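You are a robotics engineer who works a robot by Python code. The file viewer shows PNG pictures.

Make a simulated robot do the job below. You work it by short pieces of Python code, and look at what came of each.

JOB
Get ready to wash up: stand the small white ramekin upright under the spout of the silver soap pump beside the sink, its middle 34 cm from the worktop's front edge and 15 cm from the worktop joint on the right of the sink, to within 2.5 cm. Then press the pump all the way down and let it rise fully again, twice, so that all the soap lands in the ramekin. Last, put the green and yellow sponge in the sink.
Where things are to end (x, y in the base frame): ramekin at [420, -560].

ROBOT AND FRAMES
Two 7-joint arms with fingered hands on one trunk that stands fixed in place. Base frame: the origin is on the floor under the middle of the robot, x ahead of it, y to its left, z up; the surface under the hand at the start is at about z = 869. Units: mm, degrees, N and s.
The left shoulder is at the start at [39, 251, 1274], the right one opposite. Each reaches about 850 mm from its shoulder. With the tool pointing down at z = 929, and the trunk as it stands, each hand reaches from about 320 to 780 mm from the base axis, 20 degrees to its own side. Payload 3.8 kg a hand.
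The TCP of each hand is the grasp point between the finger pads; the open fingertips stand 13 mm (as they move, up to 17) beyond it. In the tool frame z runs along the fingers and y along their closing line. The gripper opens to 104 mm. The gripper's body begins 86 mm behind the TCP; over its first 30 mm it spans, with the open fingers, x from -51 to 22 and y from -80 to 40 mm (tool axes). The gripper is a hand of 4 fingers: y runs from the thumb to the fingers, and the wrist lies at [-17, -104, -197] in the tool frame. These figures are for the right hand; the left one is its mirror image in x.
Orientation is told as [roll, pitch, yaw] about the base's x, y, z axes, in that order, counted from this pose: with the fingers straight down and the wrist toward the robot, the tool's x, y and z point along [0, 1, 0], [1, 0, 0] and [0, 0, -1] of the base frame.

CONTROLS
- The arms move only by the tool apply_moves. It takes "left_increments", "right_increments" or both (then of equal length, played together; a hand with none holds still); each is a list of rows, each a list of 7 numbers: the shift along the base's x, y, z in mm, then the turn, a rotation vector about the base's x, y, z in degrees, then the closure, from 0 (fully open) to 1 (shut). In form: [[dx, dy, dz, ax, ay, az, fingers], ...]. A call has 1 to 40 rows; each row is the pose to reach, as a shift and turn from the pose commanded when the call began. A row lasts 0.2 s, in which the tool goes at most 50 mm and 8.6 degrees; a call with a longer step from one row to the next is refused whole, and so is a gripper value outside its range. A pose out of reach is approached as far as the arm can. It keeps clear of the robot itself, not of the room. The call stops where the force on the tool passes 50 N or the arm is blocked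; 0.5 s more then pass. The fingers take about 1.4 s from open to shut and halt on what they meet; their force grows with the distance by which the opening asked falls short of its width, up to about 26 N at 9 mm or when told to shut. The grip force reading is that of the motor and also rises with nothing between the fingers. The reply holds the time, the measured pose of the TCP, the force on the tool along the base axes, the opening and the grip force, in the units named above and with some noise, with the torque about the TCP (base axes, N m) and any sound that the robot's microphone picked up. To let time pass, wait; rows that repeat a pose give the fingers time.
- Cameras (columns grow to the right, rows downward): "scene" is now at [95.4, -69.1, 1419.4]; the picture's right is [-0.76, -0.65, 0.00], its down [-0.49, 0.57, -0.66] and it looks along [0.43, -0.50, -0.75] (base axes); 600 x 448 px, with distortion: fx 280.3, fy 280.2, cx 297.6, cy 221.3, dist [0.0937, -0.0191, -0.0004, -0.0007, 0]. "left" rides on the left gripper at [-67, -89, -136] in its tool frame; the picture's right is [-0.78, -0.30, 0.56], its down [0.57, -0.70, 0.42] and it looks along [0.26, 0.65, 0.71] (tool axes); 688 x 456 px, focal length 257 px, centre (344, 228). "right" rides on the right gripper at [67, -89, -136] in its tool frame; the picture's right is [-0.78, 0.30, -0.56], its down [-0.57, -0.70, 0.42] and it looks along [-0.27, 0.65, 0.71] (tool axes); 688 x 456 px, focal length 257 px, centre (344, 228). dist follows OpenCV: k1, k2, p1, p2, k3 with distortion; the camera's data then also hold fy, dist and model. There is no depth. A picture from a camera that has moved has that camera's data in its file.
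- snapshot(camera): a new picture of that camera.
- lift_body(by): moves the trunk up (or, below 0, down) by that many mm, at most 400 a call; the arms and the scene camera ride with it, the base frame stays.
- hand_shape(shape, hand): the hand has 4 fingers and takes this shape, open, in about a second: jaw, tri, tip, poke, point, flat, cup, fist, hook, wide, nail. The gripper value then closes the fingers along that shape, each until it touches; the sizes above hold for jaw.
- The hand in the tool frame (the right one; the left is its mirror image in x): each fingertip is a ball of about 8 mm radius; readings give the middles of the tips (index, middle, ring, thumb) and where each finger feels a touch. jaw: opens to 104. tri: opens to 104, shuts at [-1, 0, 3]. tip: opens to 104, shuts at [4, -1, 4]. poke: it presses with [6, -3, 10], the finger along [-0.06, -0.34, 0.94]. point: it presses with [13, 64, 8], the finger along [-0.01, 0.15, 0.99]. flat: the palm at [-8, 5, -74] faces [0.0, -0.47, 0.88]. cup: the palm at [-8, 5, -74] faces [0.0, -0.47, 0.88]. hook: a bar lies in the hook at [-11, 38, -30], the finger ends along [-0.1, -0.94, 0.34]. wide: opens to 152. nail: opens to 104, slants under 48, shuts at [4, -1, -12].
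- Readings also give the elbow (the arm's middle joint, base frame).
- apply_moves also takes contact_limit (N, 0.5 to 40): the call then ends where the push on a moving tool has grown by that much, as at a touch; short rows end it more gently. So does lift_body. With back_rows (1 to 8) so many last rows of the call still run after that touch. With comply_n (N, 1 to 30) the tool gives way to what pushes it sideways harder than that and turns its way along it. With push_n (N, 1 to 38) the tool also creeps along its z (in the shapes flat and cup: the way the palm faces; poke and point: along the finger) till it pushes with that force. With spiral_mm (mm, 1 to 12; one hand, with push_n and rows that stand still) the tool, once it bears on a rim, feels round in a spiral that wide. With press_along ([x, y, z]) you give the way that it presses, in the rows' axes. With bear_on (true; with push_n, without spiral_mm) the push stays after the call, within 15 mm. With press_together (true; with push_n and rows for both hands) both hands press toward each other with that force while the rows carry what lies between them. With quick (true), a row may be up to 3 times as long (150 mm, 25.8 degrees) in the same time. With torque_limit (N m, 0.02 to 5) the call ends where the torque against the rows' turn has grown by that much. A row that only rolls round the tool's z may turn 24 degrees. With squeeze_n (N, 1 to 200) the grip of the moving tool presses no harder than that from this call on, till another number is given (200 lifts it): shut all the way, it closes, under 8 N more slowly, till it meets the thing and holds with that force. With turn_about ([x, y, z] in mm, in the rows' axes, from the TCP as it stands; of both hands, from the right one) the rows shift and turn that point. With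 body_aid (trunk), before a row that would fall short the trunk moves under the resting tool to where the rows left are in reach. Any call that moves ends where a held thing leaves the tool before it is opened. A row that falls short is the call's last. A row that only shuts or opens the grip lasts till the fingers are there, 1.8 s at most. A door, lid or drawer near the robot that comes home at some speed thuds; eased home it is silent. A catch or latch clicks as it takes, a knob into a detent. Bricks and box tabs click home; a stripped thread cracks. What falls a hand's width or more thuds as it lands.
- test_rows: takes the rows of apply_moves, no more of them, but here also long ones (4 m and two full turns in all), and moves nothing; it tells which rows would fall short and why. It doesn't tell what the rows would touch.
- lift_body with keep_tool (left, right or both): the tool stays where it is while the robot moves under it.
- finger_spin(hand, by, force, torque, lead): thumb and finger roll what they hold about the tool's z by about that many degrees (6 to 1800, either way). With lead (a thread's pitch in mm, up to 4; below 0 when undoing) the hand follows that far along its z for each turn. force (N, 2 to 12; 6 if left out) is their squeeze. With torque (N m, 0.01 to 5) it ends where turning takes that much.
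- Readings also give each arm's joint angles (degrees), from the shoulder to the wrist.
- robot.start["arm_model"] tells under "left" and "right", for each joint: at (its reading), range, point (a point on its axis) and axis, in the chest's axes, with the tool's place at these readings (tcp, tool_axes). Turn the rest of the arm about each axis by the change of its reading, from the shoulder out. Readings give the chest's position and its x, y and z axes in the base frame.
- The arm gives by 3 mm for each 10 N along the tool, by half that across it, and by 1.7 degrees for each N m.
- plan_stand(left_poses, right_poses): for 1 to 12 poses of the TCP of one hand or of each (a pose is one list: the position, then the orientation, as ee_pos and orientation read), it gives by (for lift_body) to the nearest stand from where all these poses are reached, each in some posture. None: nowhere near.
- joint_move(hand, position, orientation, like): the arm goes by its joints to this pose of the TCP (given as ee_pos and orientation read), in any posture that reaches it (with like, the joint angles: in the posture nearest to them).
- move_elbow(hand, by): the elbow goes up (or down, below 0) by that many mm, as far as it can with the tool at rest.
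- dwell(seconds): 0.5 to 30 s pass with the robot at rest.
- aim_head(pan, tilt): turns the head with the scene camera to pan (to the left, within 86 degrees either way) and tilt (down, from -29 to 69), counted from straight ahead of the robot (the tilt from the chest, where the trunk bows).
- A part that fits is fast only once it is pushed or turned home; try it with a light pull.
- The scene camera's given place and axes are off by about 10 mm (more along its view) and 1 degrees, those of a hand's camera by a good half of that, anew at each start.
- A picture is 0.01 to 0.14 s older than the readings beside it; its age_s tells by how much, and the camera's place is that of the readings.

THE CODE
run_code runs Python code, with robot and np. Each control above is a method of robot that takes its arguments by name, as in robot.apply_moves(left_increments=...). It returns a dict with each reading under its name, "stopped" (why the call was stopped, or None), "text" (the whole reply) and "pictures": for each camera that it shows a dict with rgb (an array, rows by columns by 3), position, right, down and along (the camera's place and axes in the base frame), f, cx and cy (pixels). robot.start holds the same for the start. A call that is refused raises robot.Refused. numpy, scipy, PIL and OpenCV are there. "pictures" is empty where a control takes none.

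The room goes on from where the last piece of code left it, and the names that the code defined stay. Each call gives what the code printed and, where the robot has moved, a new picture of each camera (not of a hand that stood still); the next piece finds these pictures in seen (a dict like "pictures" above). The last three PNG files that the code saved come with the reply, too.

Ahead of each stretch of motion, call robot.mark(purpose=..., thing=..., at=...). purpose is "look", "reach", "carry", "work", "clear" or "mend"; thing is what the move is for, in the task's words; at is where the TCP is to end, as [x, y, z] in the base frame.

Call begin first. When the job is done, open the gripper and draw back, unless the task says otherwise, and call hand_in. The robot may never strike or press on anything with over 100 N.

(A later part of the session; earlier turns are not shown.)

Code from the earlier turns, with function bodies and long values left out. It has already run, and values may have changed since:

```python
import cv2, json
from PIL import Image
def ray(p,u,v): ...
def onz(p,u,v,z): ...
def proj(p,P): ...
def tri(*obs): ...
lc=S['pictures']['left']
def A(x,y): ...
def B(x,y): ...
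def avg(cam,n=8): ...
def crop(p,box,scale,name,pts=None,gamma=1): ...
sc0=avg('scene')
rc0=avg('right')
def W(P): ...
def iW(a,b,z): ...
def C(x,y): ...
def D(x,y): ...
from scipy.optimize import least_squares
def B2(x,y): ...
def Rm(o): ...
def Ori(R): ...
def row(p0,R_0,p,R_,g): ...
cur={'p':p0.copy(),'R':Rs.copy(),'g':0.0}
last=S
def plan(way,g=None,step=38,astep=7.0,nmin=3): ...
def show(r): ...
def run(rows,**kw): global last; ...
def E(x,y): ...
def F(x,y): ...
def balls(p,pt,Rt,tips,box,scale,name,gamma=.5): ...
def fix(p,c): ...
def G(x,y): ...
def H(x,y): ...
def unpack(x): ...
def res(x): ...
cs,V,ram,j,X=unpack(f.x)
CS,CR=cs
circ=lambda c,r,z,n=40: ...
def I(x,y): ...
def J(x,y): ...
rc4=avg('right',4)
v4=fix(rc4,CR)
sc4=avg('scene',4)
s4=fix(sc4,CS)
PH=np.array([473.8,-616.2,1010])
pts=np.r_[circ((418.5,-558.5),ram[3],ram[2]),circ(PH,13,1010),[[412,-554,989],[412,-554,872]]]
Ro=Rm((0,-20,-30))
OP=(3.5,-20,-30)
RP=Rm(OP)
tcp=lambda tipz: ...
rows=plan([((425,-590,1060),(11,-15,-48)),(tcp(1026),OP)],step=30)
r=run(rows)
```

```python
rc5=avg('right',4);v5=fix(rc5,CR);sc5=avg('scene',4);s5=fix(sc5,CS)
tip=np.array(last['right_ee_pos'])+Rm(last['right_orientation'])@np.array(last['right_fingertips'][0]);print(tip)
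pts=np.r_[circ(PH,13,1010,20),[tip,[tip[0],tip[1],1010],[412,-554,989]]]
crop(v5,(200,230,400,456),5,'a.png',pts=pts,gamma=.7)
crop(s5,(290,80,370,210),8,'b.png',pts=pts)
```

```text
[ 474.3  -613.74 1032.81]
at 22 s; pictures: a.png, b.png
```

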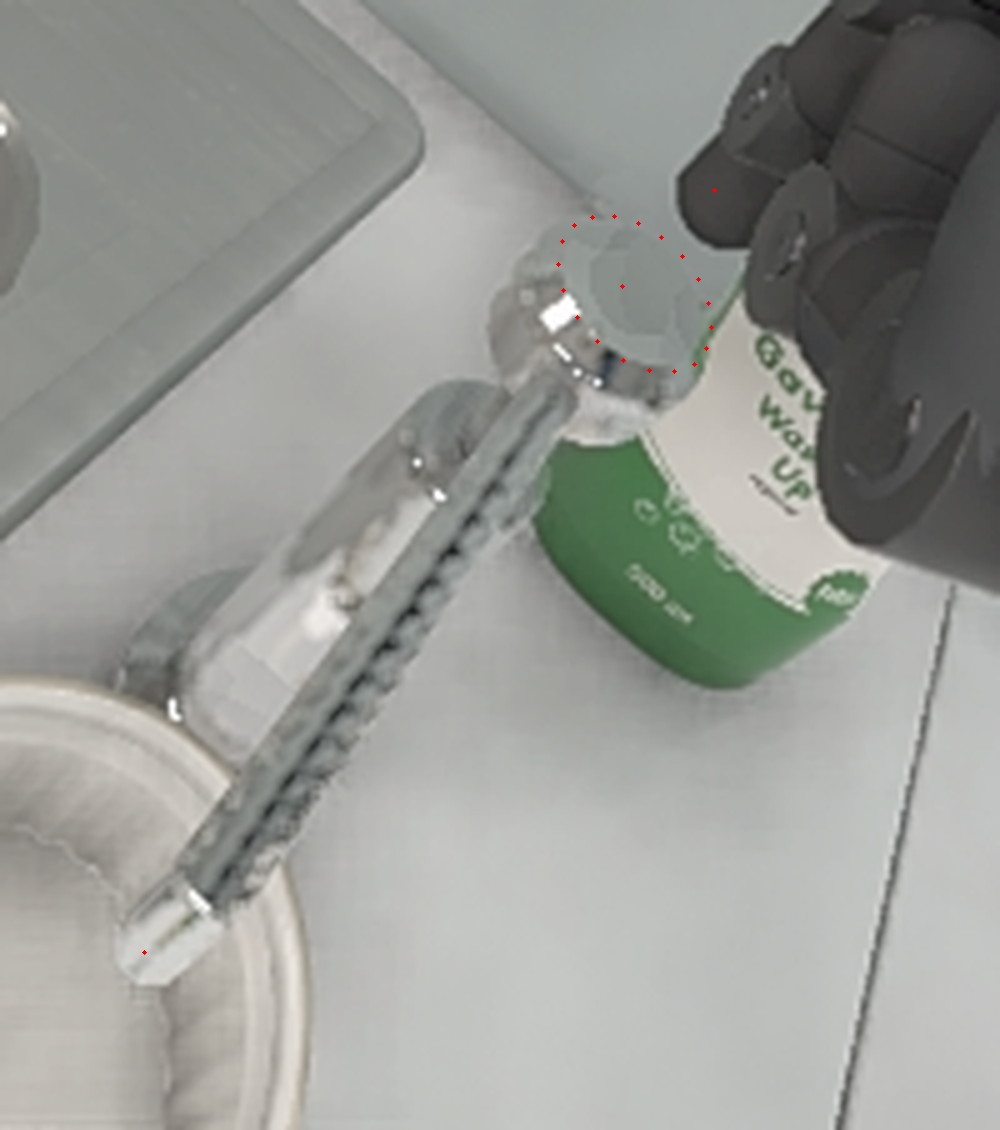

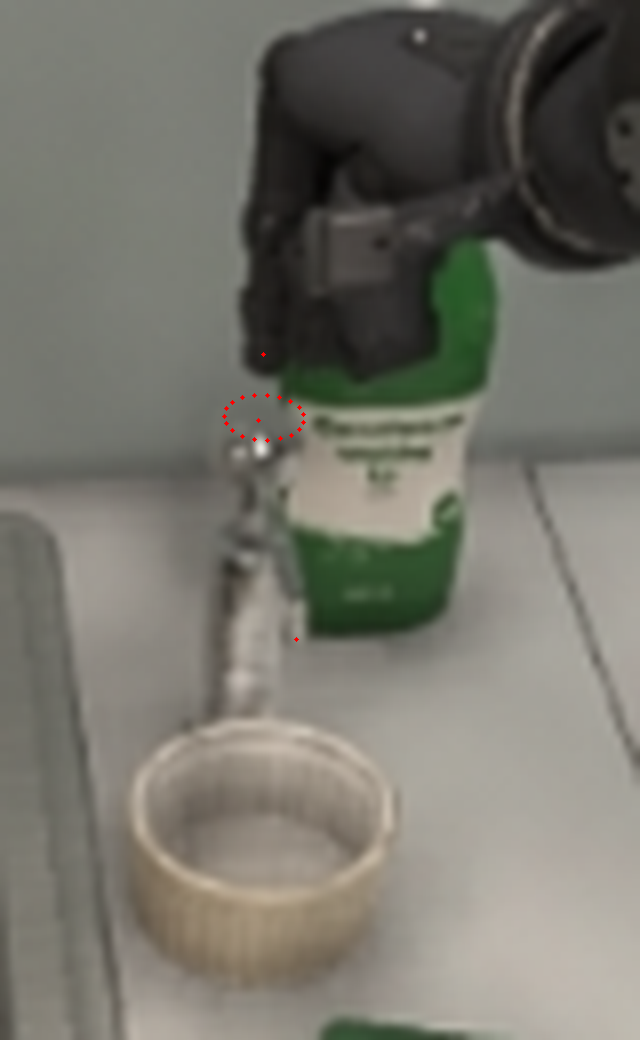

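```python
robot.mark(purpose='work',thing='silver soap pump',at=[470,-622,992])
top=cur['p']+[0,-1,0];Rtop=cur['R'].copy()
rows=[[0,-min(1,.34*k),-4.0*k,0,0,0,0] for k in range(1,15)]
r=run(rows,contact_limit=28);show(r)
rc6=avg('right',3);v6=fix(rc6,CR);sc6=avg('scene',3);s6=fix(sc6,CS)
crop(v6,(170,230,400,456),4,'a.png',gamma=.8)
crop(s6,(290,80,370,210),8,'b.png')
```

```text
stopped stopped in row 14 (right hand): the force on the tool changed by as much as was asked; the commanded pose now lies on the row's line, as far along as the tool got
time 25.4
right_ee_pos [470.9, -623.0, 1010.7]
right_orientation [4.0, -21.4, -29.9]
right_wrist_force [-1.8, -0.4, 8.3]
right_wrist_torque [0.04, -0.06, 0.03]
right_gripper_width 0.2
right_grip_force 0.1
right_fingertips [[6.7, -1.1, 3.3], [-10.6, -3.2, -45.6], [-29.4, -6.9, -53.7], [7.0, -3.3, -39.7]]
right_joint angles [-8.5, 49.8, 28.3, 104.0, 32.4, -53.9, 27.1]
right_elbow [26.5, -505.6, 1074.9]
chest position [21.5, -1.3, 1273.3]
[('right_touch', [[6.2, 1.6, 10.4], None, None, None]), ("right joints allow a turn about the tool's z of", [210.0, -180.0]), ('stopped in row 14 (right hand)', "the force on the tool changed by as much as was asked; the commanded pose now lies on the row's line, as far along as the tool got")]
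at 25 s; pictures: scene, right, a.png, b.png
```

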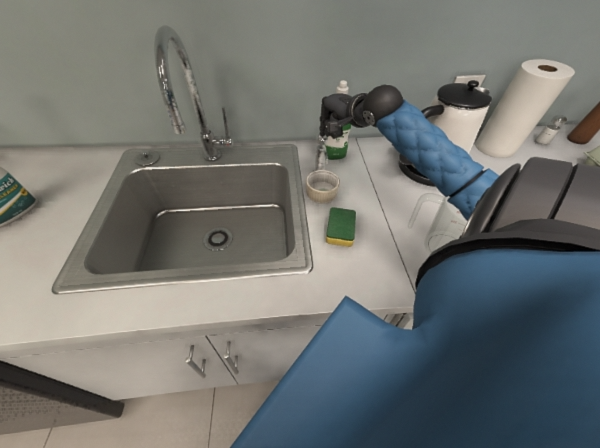

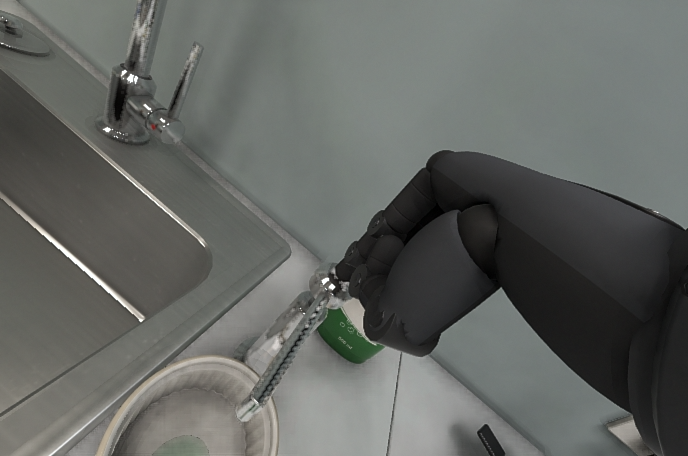

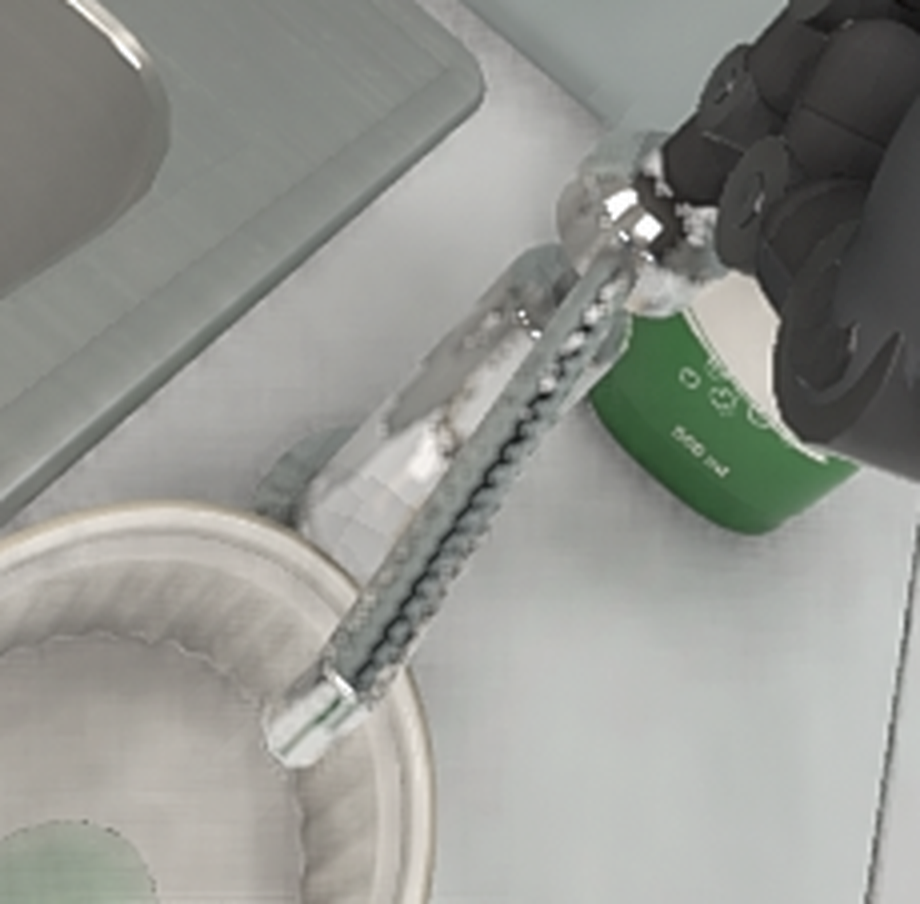

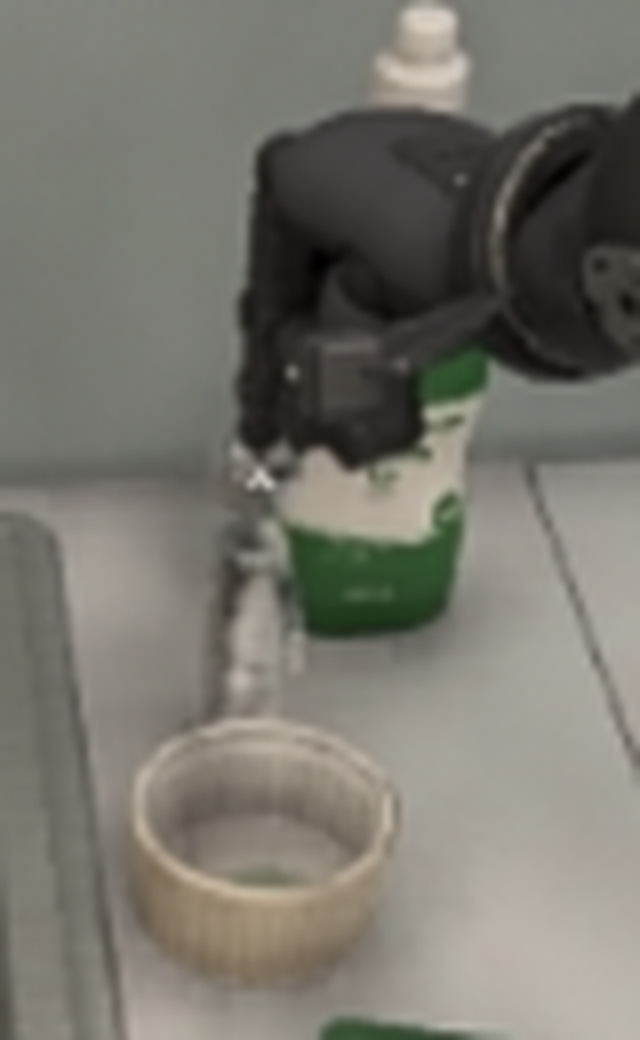

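```python
import re
def cmd_pose(R):
    t=robot.test_rows(right_increments=[[0,0,0,0,0,0,cur['g']]])['text']
    tips=np.array(json.loads(re.search(r'\[\[.*\]\]',t).group(0)))
    return (tips-np.array(last['right_fingertips'])@R.T).mean(0)
cur['R']=Rtop.copy();cur['p']=cmd_pose(Rtop);print('commanded',cur['p'])
up=np.array([top[0],top[1],1028.])
robot.mark(purpose='work',thing='silver soap pump',at=up.round().tolist())
rows=plan([(up,Ori(Rtop))],step=9)
rows+= [rows[-1]]*3
r=run(rows);show(r)
rc7=avg('right',3);v7=fix(rc7,CR);sc7=avg('scene',3);s7=fix(sc7,CS)
pts=np.r_[circ(PH,13,1010,20),[[412,-554,989]]]
crop(v7,(130,230,400,456),4,'a.png',pts=pts,gamma=.8)
crop(s7,(290,80,370,210),8,'b.png',pts=pts)
```

```text
commanded [ 469.18 -621.2  1003.05]
stopped None
time 27.1
right_ee_pos [470.5, -622.2, 1027.9]
right_orientation [3.9, -20.0, -29.7]
right_wrist_force [0.4, 0.2, -0.2]
right_wrist_torque [0.0, -0.02, 0.0]
right_gripper_width 0.2
right_grip_force 0.1
right_fingertips [[7.0, -0.3, 3.2], [-10.6, -3.2, -45.6], [-29.4, -6.9, -53.7], [7.0, -3.3, -39.7]]
right_joint angles [-7.9, 52.0, 29.4, 105.1, 34.6, -57.7, 27.4]
right_elbow [29.3, -515.4, 1084.2]
chest position [23.0, -3.0, 1273.3]
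[('left_mean force', [-0.04, 0.04, 0.21]), ('right_mean force', [-0.18, 0.02, -0.38]), ("right joints allow a turn about the tool's z of", [210.0, -180.0])]
at 27 s; pictures: scene, right, a.png, b.png
```

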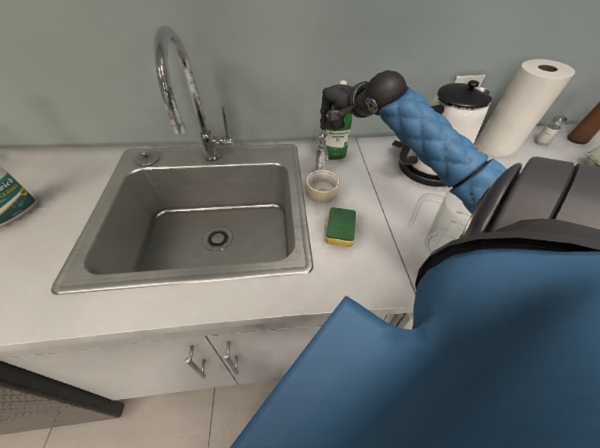

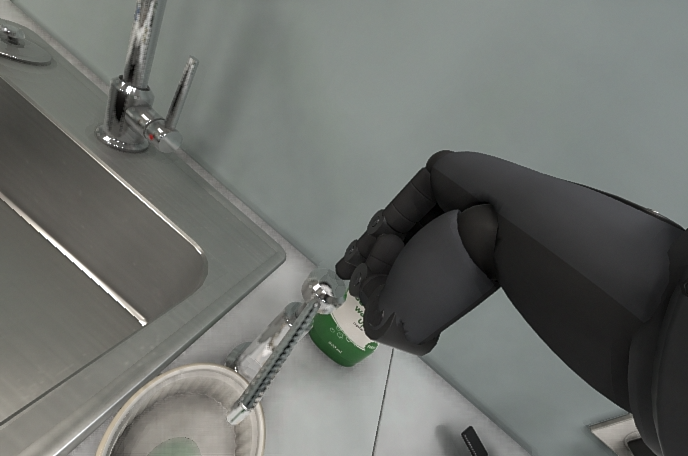

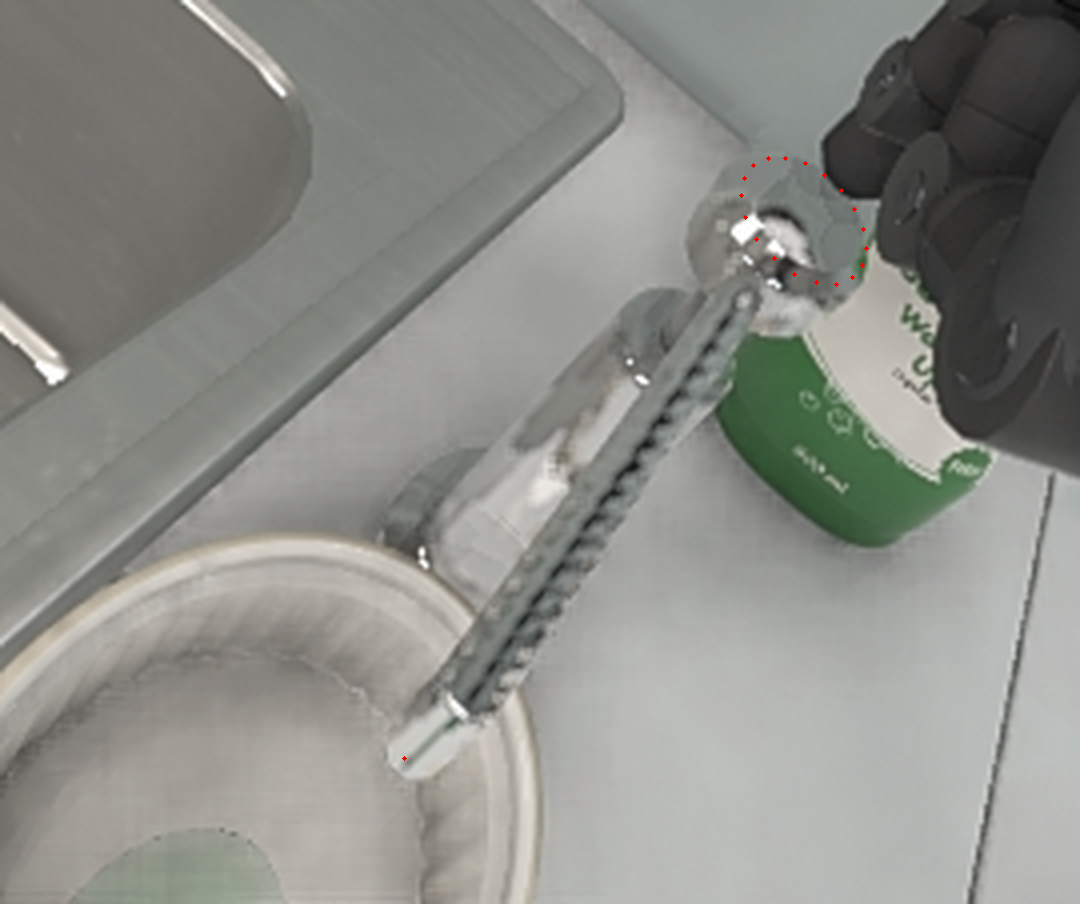

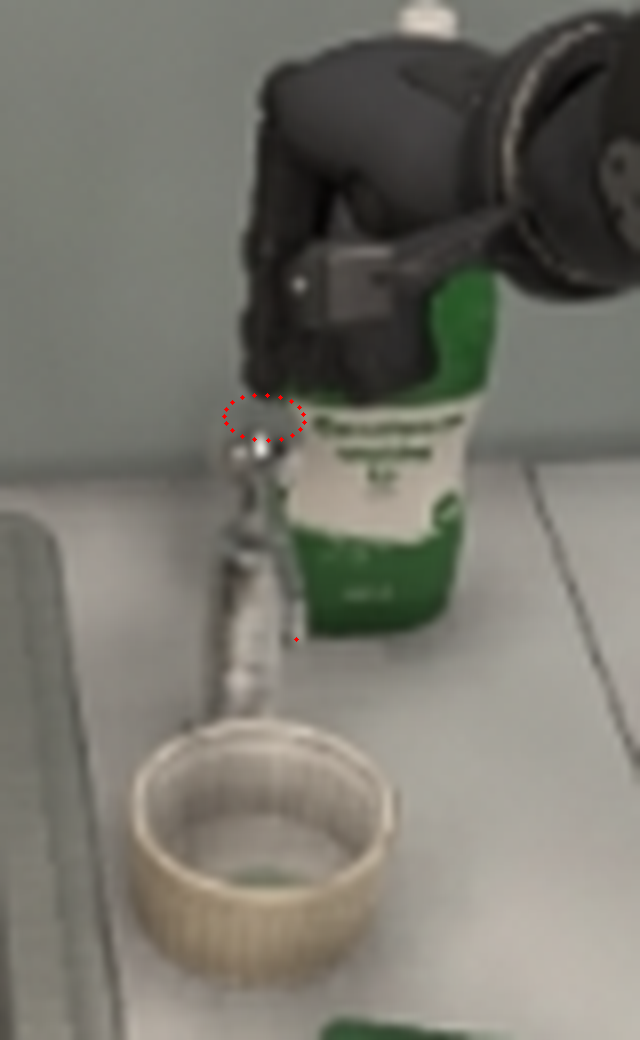

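```python
puddle1=v7
robot.mark(purpose='work',thing='silver soap pump',at=[470,-622,1002])
def depth(r):
    return 1010-(np.array(r['right_ee_pos'])+Rm(r['right_orientation'])@np.array(r['right_fingertips'][0]))[2]+7.5
rows=[[0,0,-4.0*k,0,0,0,0] for k in range(1,11)]
rows+=[rows[-1]]*2
r=run(rows);print('cmd',cur['p'],'tcp',r['right_ee_pos'],r['right_orientation'],'depth',depth(r),r.get('right_mean force'),r['right_wrist_force'],r['stopped'],r['right_fingertips'][0])
sA=avg('scene',3);rA=avg('right',2)
if r['right_wrist_force'][2]<26:
    rows=[[0,0,-4.0*k,0,0,0,0] for k in (1,2,2,2)]
    r=run(rows);print('cmd',cur['p'],'tcp',r['right_ee_pos'],r['right_orientation'],'depth',depth(r),r.get('right_mean force'),r['right_wrist_force'],r['stopped'],r['right_fingertips'][0])
show(r)
sB=avg('scene',3);rB=avg('right',2)
crop(fix(rA,CR),(130,230,400,456),4,'a.png',gamma=.8)
crop(fix(rB,CR),(130,230,400,456),4,'b.png',gamma=.8)
Image.fromarray(np.hstack([np.array(Image.fromarray(p['rgb']).crop((300,110,345,205)).resize((360,760),Image.LANCZOS)) for p in (sc7,sc6,sA,sB)])).save('c.png')
```

```text
cmd [ 470.09 -622.68  988.  ] tcp [472.9, -622.5, 1006.1] [4.2, -21.8, -29.8] depth 13.930004365689683 [-2.66, -0.01, 24.65] [-1.7, 0.2, 25.3] None [7.2, -0.9, 2.9]
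cmd [ 470.09 -622.68  980.  ] tcp [469.8, -623.2, 1004.2] [4.2, -22.4, -29.8] depth 15.829419447267469 [-7.27, -0.05, 32.33] [-6.9, 0.5, 33.6] None [7.2, -0.9, 2.9]
stopped None
time 30.9
right_ee_pos [469.8, -623.2, 1004.2]
right_orientation [4.2, -22.4, -29.8]
right_wrist_force [-6.9, 0.5, 33.6]
right_wrist_torque [0.08, -0.15, 0.02]
right_gripper_width 0.2
right_grip_force 0.1
right_fingertips [[7.2, -0.9, 2.9], [-10.6, -3.2, -45.6], [-29.4, -6.9, -53.7], [7.6, -4.5, -40.2]]
right_joint angles [-8.2, 48.8, 27.8, 102.8, 31.8, -51.7, 26.4]
right_elbow [25.0, -502.7, 1068.4]
chest position [17.8, 1.6, 1274.1]
[('left_mean force', [0.01, -0.41, -0.14]), ('right_mean force', [-7.27, -0.05, 32.33]), ('right_touch', [[4.8, 2.4, 9.9], None, None, None]), ("right joints allow a turn about the tool's z of", [200.0, -180.0])]
at 31 s; pictures: scene, right, a.png, b.png, c.png
```

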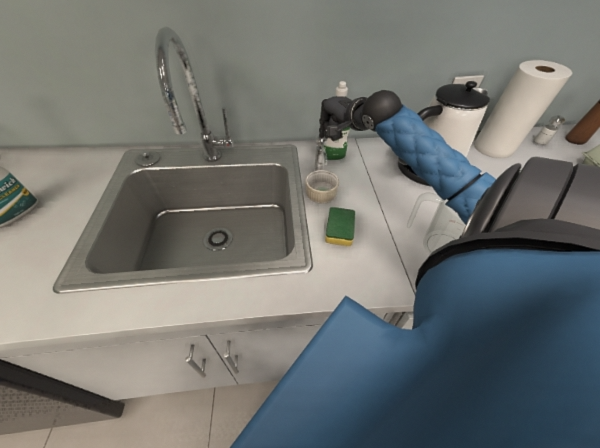

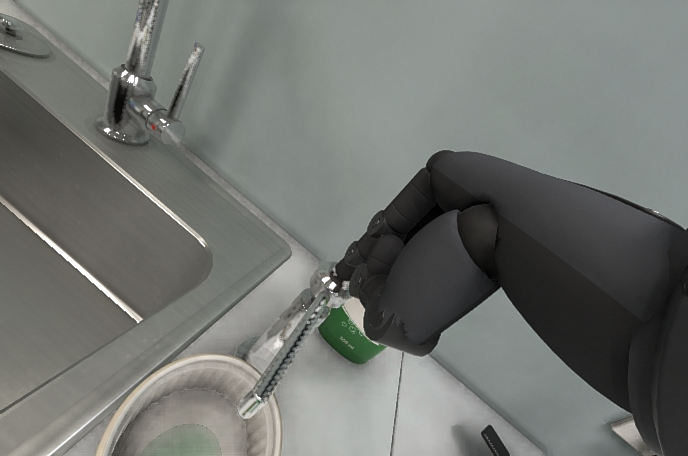

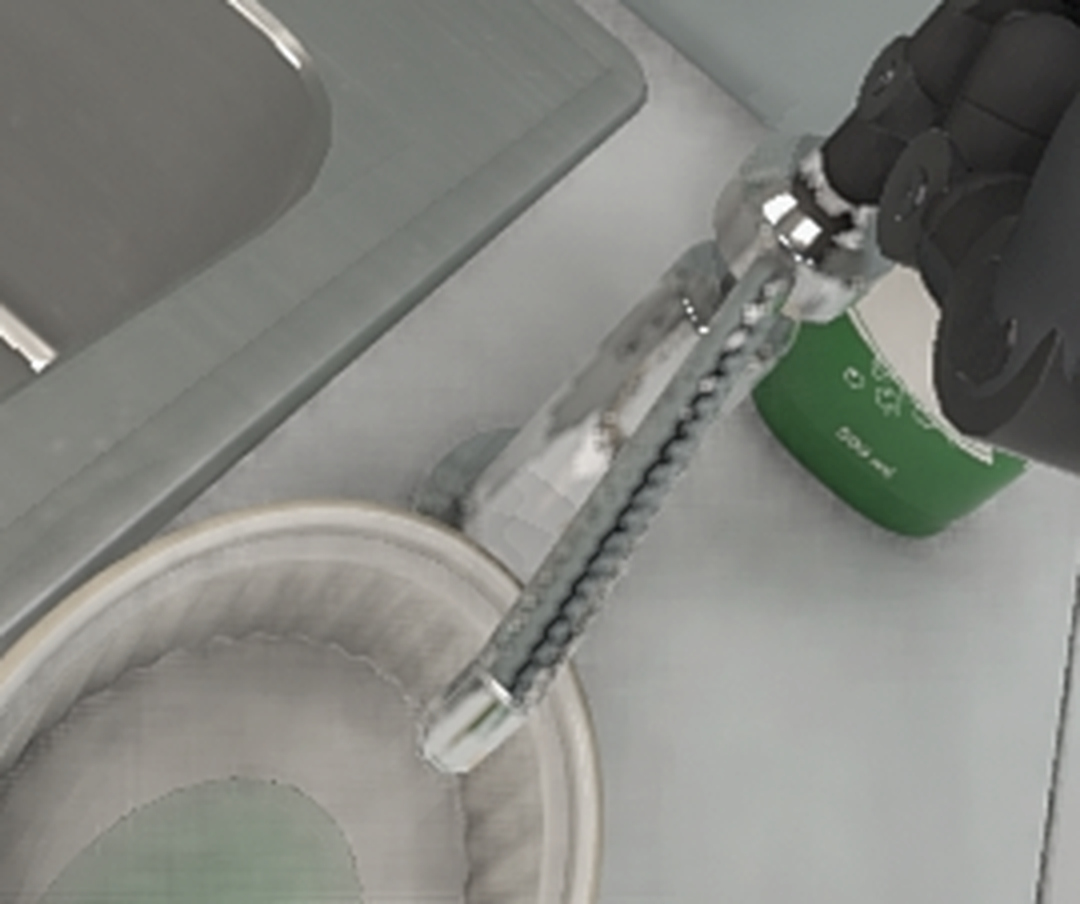

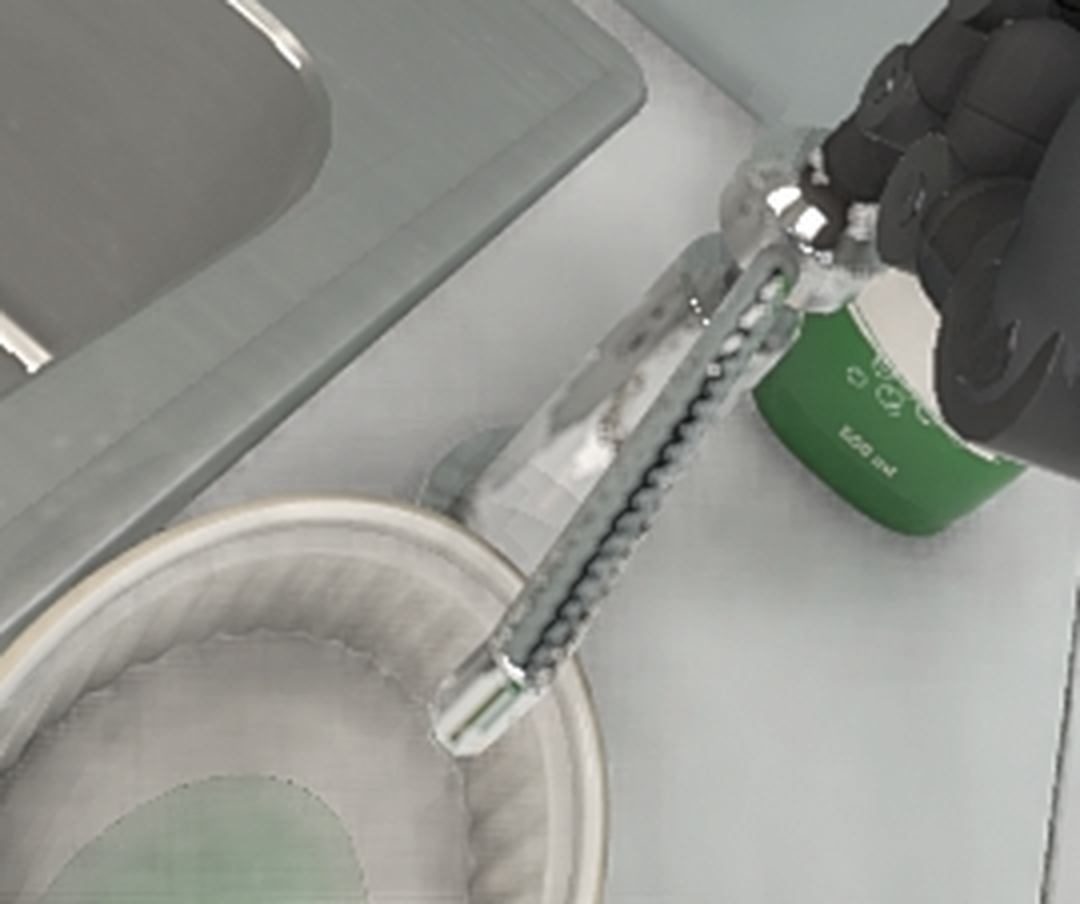

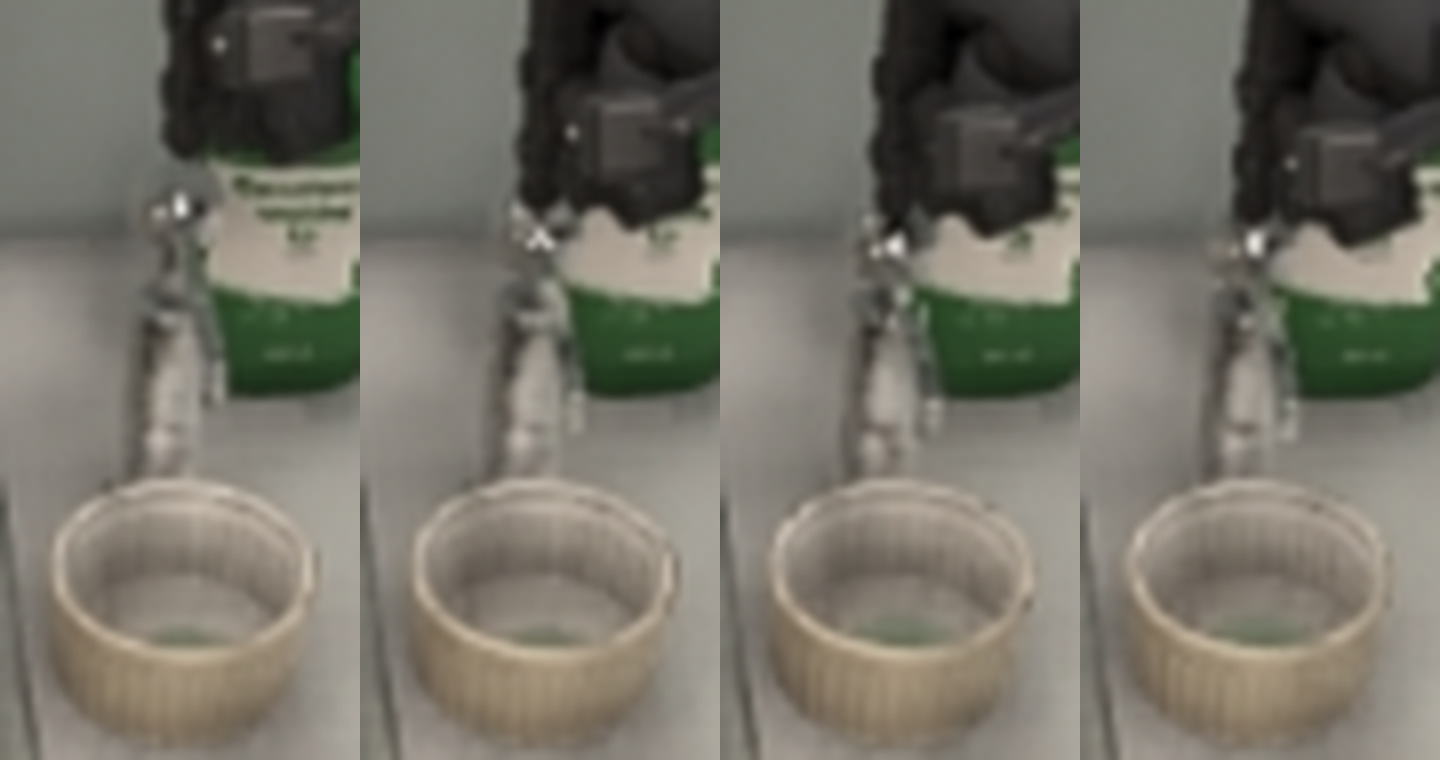

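```python
def ortho(v,z,c=(417,-557),half=55,s=4):
    g=np.arange(-half,half,1/s);xx,yy=np.meshgrid(g,g)
    P=np.stack([c[0]-yy,c[1]-xx,np.full_like(xx,z)],-1).reshape(-1,3)
    uv=proj(v,P).reshape(*xx.shape,2).astype(np.float32)
    return cv2.remap(v['rgb'],uv[...,0],uv[...,1],cv2.INTER_CUBIC)
vs={'up0':v5,'s1':v6,'up1':v7,'A':fix(rA,CR),'B':fix(rB,CR)}
ims=[]
for k,v in vs.items():
    im=ortho(v,874,half=45,s=4);ims.append(im)
    f_=cv2.GaussianBlur(im.astype(float),(0,0),1.5);m=(f_[...,1]-f_[...,0]>1.5)&(f_.sum(-1)>200)
    n,lab,st,_=cv2.connectedComponentsWithStats(m.astype(np.uint8))
    if n<2: continue
    i=1+np.argmax(st[1:,4]);mm=(lab==i).astype(np.uint8)
    cnt=max(cv2.findContours(mm,cv2.RETR_EXTERNAL,cv2.CHAIN_APPROX_NONE)[0],key=len)[:,0]
    valid=cv2.erode((im.sum(-1)>120).astype(np.uint8),np.ones((13,13)))
    cnt=np.array([q for q in cnt if valid[q[1],q[0]]])
    if len(cnt)>20:
        ff=least_squares(lambda c:np.hypot(cnt[:,0]-c[0],cnt[:,1]-c[1])-c[2],[200,200,60],loss='soft_l1')
        print(k,'puddle centre',ff.x[:2]/4-45,'r',ff.x[2]/4,len(cnt))
Image.fromarray(np.hstack(ims[1:])).save('a.png')
# the pump seen on its own upright plane
def side(v,s=5):
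    a=np.arange(665,800,1/s);z=np.arange(1025,930,-1/s);aa,zz=np.meshgrid(a,z)
    P=np.stack([(aa-100.5)/2**.5,-(aa+100.5)/2**.5,zz],-1).reshape(-1,3)
    uv=proj(v,P).reshape(*aa.shape,2).astype(np.float32)
    im=cv2.remap(v['rgb'],uv[...,0],uv[...,1],cv2.INTER_CUBIC)
    for zz_ in range(940,1025,10): im[int((1025-zz_)*s),::6]=(255,0,0)
    return im
Image.fromarray(np.vstack([np.hstack([side(vs['up1']),side(vs['s1'])]),np.hstack([side(vs['A']),side(vs['B'])])])).save('b.png')
```

```text
up0 puddle centre [-4857.4   -303.67] r 4910.123483240982 26
s1 puddle centre [-1.73  4.73] r 18.251858959359556 130
up1 puddle centre [-1.04  4.11] r 18.439827555471567 127
A puddle centre [-0.25  1.51] r 23.94104357630693 197
B puddle centre [0.12 3.1 ] r 24.06347962367781 204
at 31 s; pictures: a.png, b.png
```

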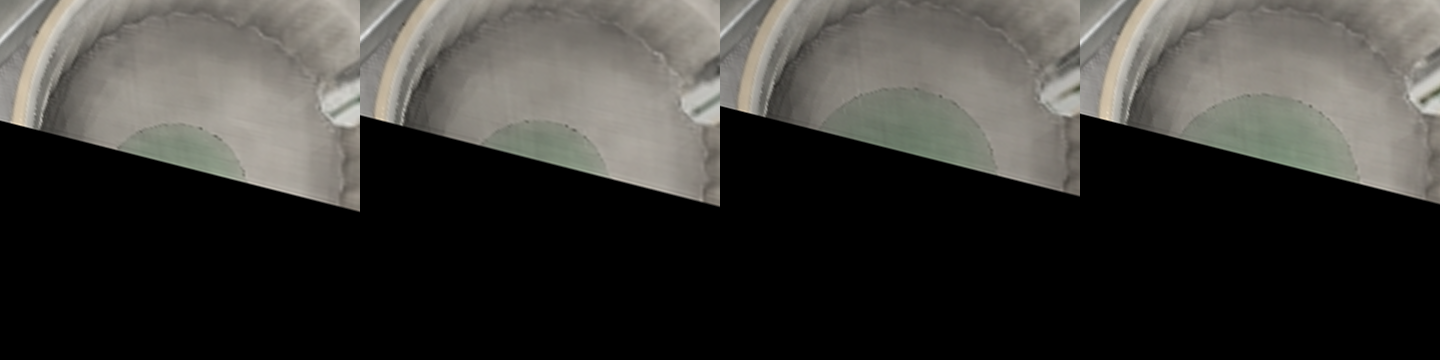

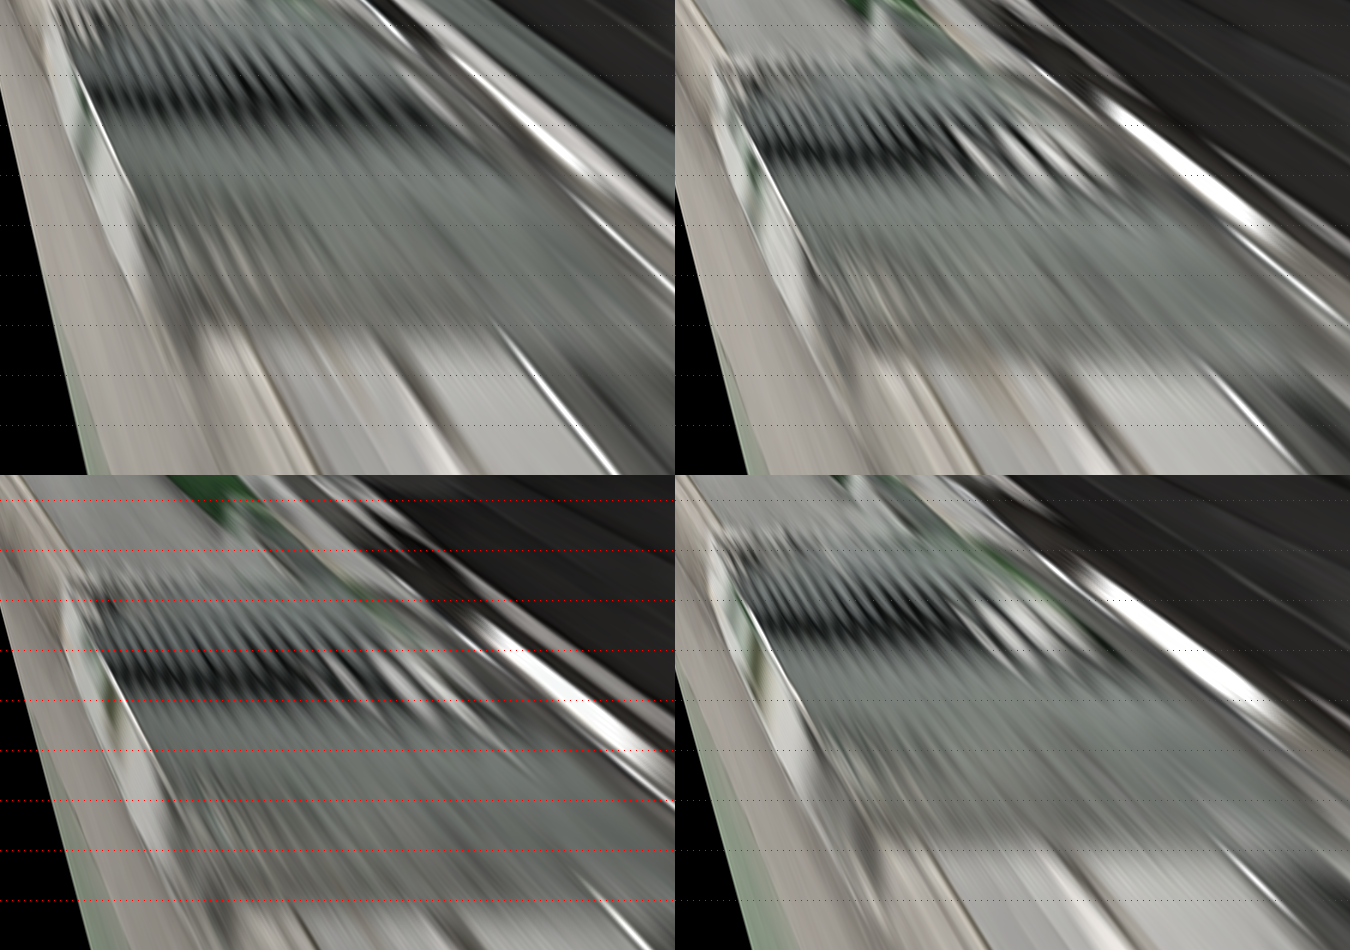

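```python
robot.mark(purpose='work',thing='silver soap pump',at=[470,-622,1035])
rows=plan([((top[0],top[1],1036),Ori(Rtop))],step=10)
r=run(rows);print(r['stopped'],r['right_ee_pos'],r['right_wrist_force'])
robot.mark(purpose='clear',thing='silver soap pump',at=[385,-540,1065])
rows=plan([((445,-598,1060),(0,-16,-22)),((385,-540,1065),(-6,-8,-3))],step=32)
print(len(rows),robot.test_rows(right_increments=rows)['text'])
r=run(rows);show(r)
rc8=avg('right',3);v8=fix(rc8,CR);sc8=avg('scene',3);s8=fix(sc8,CS)
pts=np.r_[circ(PH,13,1010,20),[[412,-554,989]],circ((420,-557),45.4,913)]
crop(v8,(0,0,688,456),2,'a.png',pts=pts)
crop(s8,(290,80,370,210),8,'b.png',pts=pts)
```

```text
None [471.4, -620.5, 1037.5] [0.0, -0.5, -0.4]
7 every row is in reach
right fingertips at the last pose, as now bent (base frame): [[386.0, -533.0, 1061.0], [376.0, -546.0, 1110.0], [369.0, -564.0, 1120.0], [377.0, -528.0, 1103.0]]
stopped None
time 34.8
right_ee_pos [386.6, -540.0, 1066.4]
right_orientation [-5.7, -8.2, -2.9]
right_wrist_force [-0.5, -0.2, 0.3]
right_wrist_torque [0.0, 0.02, -0.03]
right_gripper_width 0.2
right_grip_force 0.1
right_fingertips [[7.7, 0.2, 2.8], [-10.6, -3.2, -45.6], [-29.4, -6.9, -53.7], [7.0, -3.1, -40.2]]
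right_joint angles [-22.3, 55.0, 46.7, 122.6, 58.3, -74.8, 5.7]
right_elbow [-12.4, -526.1, 1113.3]
chest position [22.1, -2.2, 1273.2]
[("right joints allow a turn about the tool's z of", [80.0, -190.0])]
at 35 s; pictures: scene, right, a.png, b.png
```

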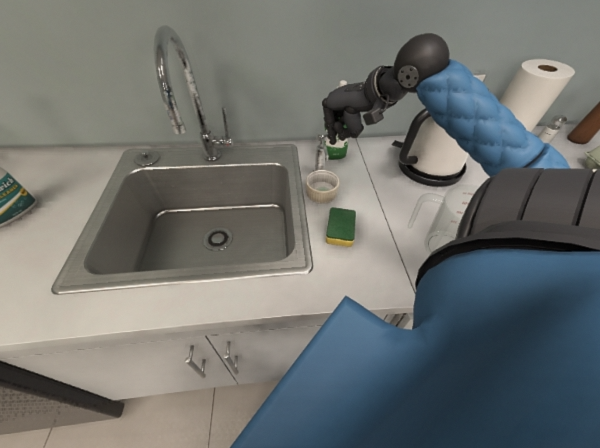

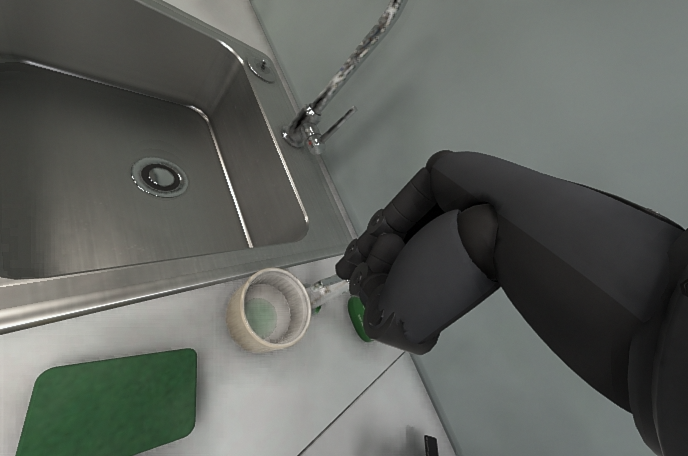

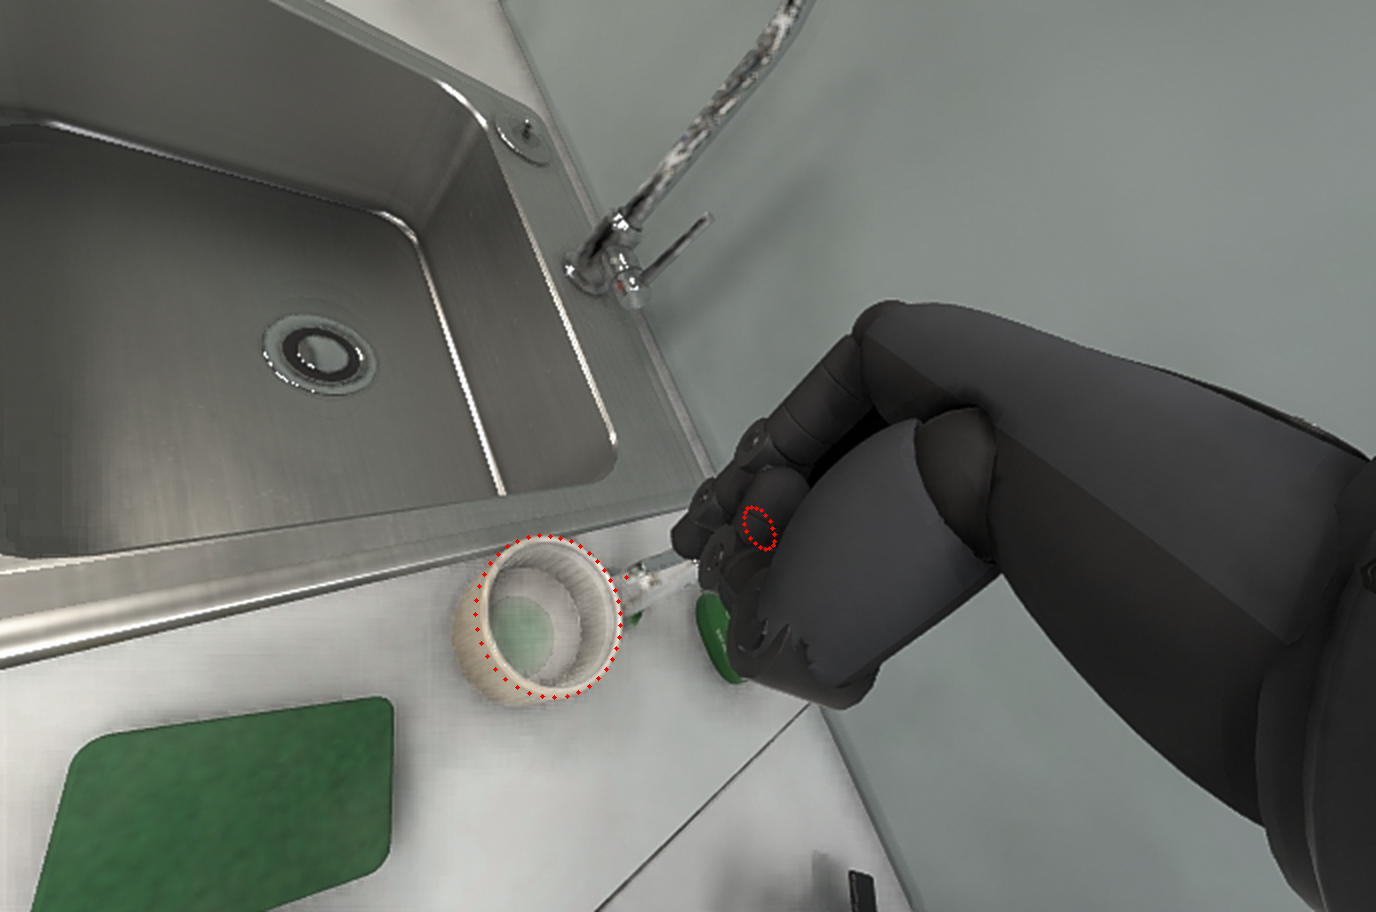

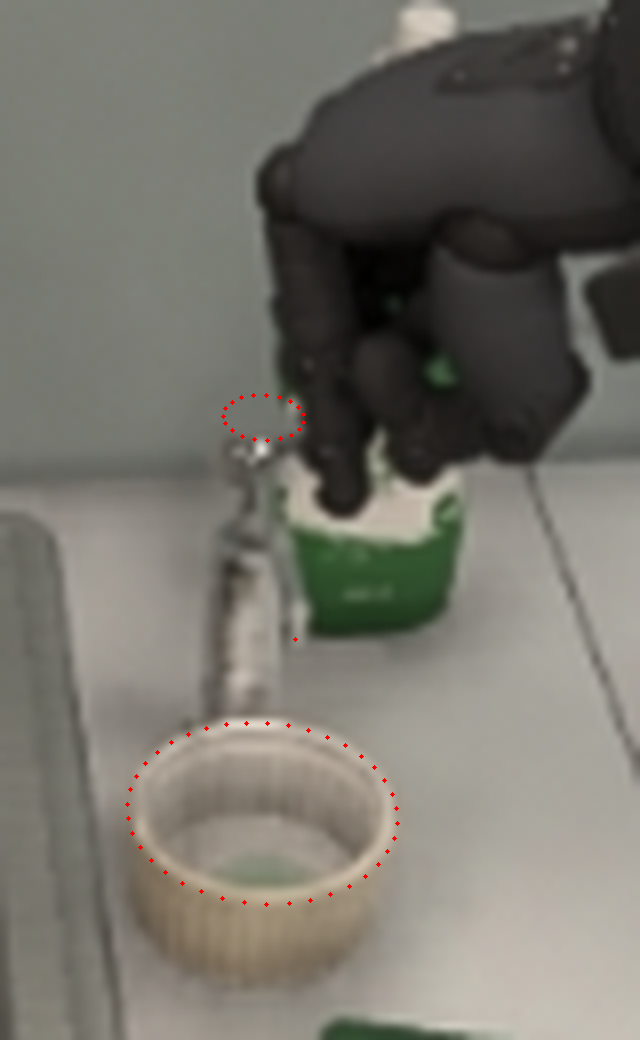

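```python
s0=fix(sc0,CS);r0=fix(rc0,CR)
def K(x,y): return (x/2-.5,y/2-.5)
d,e=tri((s0,218,238),(r0,249,216),(v8,*K(320,354)));print('drain',d,W(d),e)
print('basin rim',[W(onz(s0,*q,871)) for q in [(84,265),(100,275),(200,267),(285,259),(295,245),(289,180),(275,163),(140,168),(123,180)]])
print('basin floor',[W(onz(s0,*q,d[2])) for q in [(165,212),(270,206),(283,215)]])
print('tap tip',tri((s0,180,132),(r0,311,128),(lc,548,187)), 'tap base',onz(s0,212,157,872))
print('sponge corners',tri((s0,*A(305,885)),(r0,*B(412,396)),(v8,*K(390,698))),tri((s0,*A(458,905)),(r0,*B(420,588)),(v8,*K(388,868))),tri((s0,*A(277,1060)),(r0,*B(145,420)),(v8,*K(80,742))))
for v,n in ((r0,'r0'),(s0,'s0')):
    im=ortho(v,898,c=(302,-480),half=80,s=4).astype(int)
    m=((im[...,1]-im[...,0]>12)&(im[...,1]-im[...,2]>8)).astype(np.uint8)
    c=max(cv2.findContours(m,cv2.RETR_EXTERNAL,cv2.CHAIN_APPROX_NONE)[0],key=len)
    (cx,cy),(w,h),a=cv2.minAreaRect(c);print(n,302-(cy/4-80),-480-(cx/4-80),w/4,h/4,a)
OS=(-12,0,30);OK_=(-12,0,-10)
RS=Rm(OS);PS=np.array([302,-480,884.]);PK=iW(680,-125,d[2]+16)
for P,R_ in ((PS,RS),(PK,Rm(OK_))):
    print('tcp',P,'wrist',P+R_@[-17,-104,-197],W(P+R_@[-17,-104,-197]),'cam',W(P+R_@[67,-89,-136]))
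rows=[row(cur['p'],cur['R'],p,Rm(o),0) for p,o in [(PS+[0,0,60],OS),(PS,OS),(PS+[0,0,60],OS),(iW(630,-90,930),(-12,0,5)),(PK,OK_)]]
print(robot.test_rows(right_increments=rows)['text'])
```

```text
drain [ 637.6 -323.6  702.4] [ 679.67 -222.03  702.4 ] [0.4, 0.7, 0.6]
basin rim [array([ 498.83, -449.73,  871.  ]), array([ 470.51, -408.37,  871.  ]), array([ 471.9 , -205.44,  871.  ]), array([477.71, -15.82, 871.  ]), array([515.32,  10.1 , 871.  ]), array([749.07,   9.77, 871.  ]), array([830.3 , -28.76, 871.  ]), array([ 827.17, -423.56,  871.  ]), array([ 775.97, -454.78,  871.  ])]
basin floor [array([ 804.09, -407.49,  702.4 ]), array([808.12, -56.11, 702.4 ]), array([762.67, -12.54, 702.4 ])]
tap tip (array([ 645.2, -329.8, 1073. ]), [2.4, 2.7, 2.0]) tap base [ 772.93 -456.97  872.  ]
sponge corners (array([ 351.9, -503.1,  901.6]), [0.2, 0.5, 0.4]) (array([ 297.8, -536.1,  900.7]), [0.6, 0.6, 0.4]) (array([ 306.5, -423.9,  897.2]), [0.7, 0.8, 0.1])
r0 302.4066619873047 -480.71714782714844 65.21019744873047 95.05292510986328 59.72652053833008
s0 302.67066192626953 -480.5120849609375 64.27607727050781 95.003662109375 59.80837631225586
tcp [ 302. -480.  884.] wrist [ 199.77 -510.93 1080.23] [ 502.54  220.02 1080.23] cam [ 439.31  187.55 1003.1 ]
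tcp [ 569.22 -392.44  718.4 ] wrist [ 471.03 -350.42  914.63] [580.85 -85.28 914.63] cam [ 553.29 -150.8   837.5 ]
every row is in reach
right fingertips at the last pose, as now bent (base frame): [[571.0, -386.0, 714.0], [566.0, -393.0, 765.0], [559.0, -409.0, 777.0], [569.0, -377.0, 756.0]]
at 35 s; pictures: scene
```

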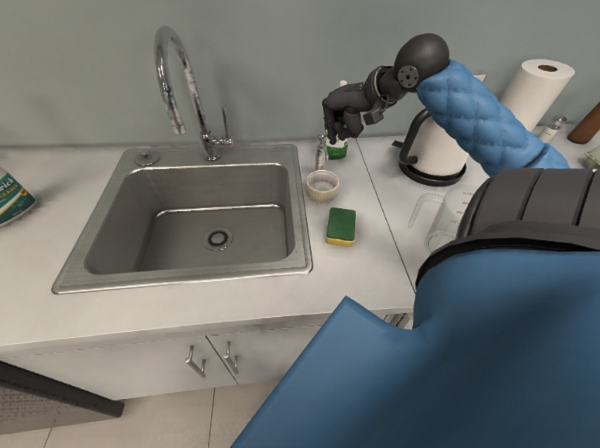

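```python
PS=np.array([302.5,-480.6,889.])
rows=plan([((322,-494,1035),(-11,-2,20)),((302.5,-480.6,955),OS),(PS,OS)],g=0.0,step=32)
t=robot.test_rows(right_increments=rows)['text'];print(len(rows),t)
assert 'every row' in t
robot.mark(purpose='reach',thing='green and yellow sponge',at=PS.round().tolist())
robot.hand_shape(shape='jaw',hand='right')
r=run(rows);show(r)
```

```text
11 every row is in reach
right fingertips at the last pose, as now bent (base frame): [[300.0, -475.0, 885.0], [301.0, -483.0, 935.0], [306.0, -500.0, 948.0], [293.0, -469.0, 927.0]]
stopped None
time 38.3
right_ee_pos [302.1, -479.1, 888.0]
right_orientation [-11.7, -0.1, 30.0]
right_wrist_force [0.4, 0.2, -0.7]
right_wrist_torque [0.01, 0.03, -0.01]
right_gripper_width 95.3
right_grip_force 0.0
right_fingertips [[11.5, 57.0, 2.7], [-11.3, 60.2, 4.0], [-34.8, 59.7, -0.2], [0.2, -59.8, 1.0]]
right_joint angles [-36.3, 37.5, 36.6, 121.1, 63.8, -60.9, -42.0]
right_elbow [-96.0, -463.6, 1066.7]
chest position [21.4, -3.3, 1272.1]
[("right joints allow a turn about the tool's z of", [70.0, -190.0])]
at 38 s; pictures: scene, right
```

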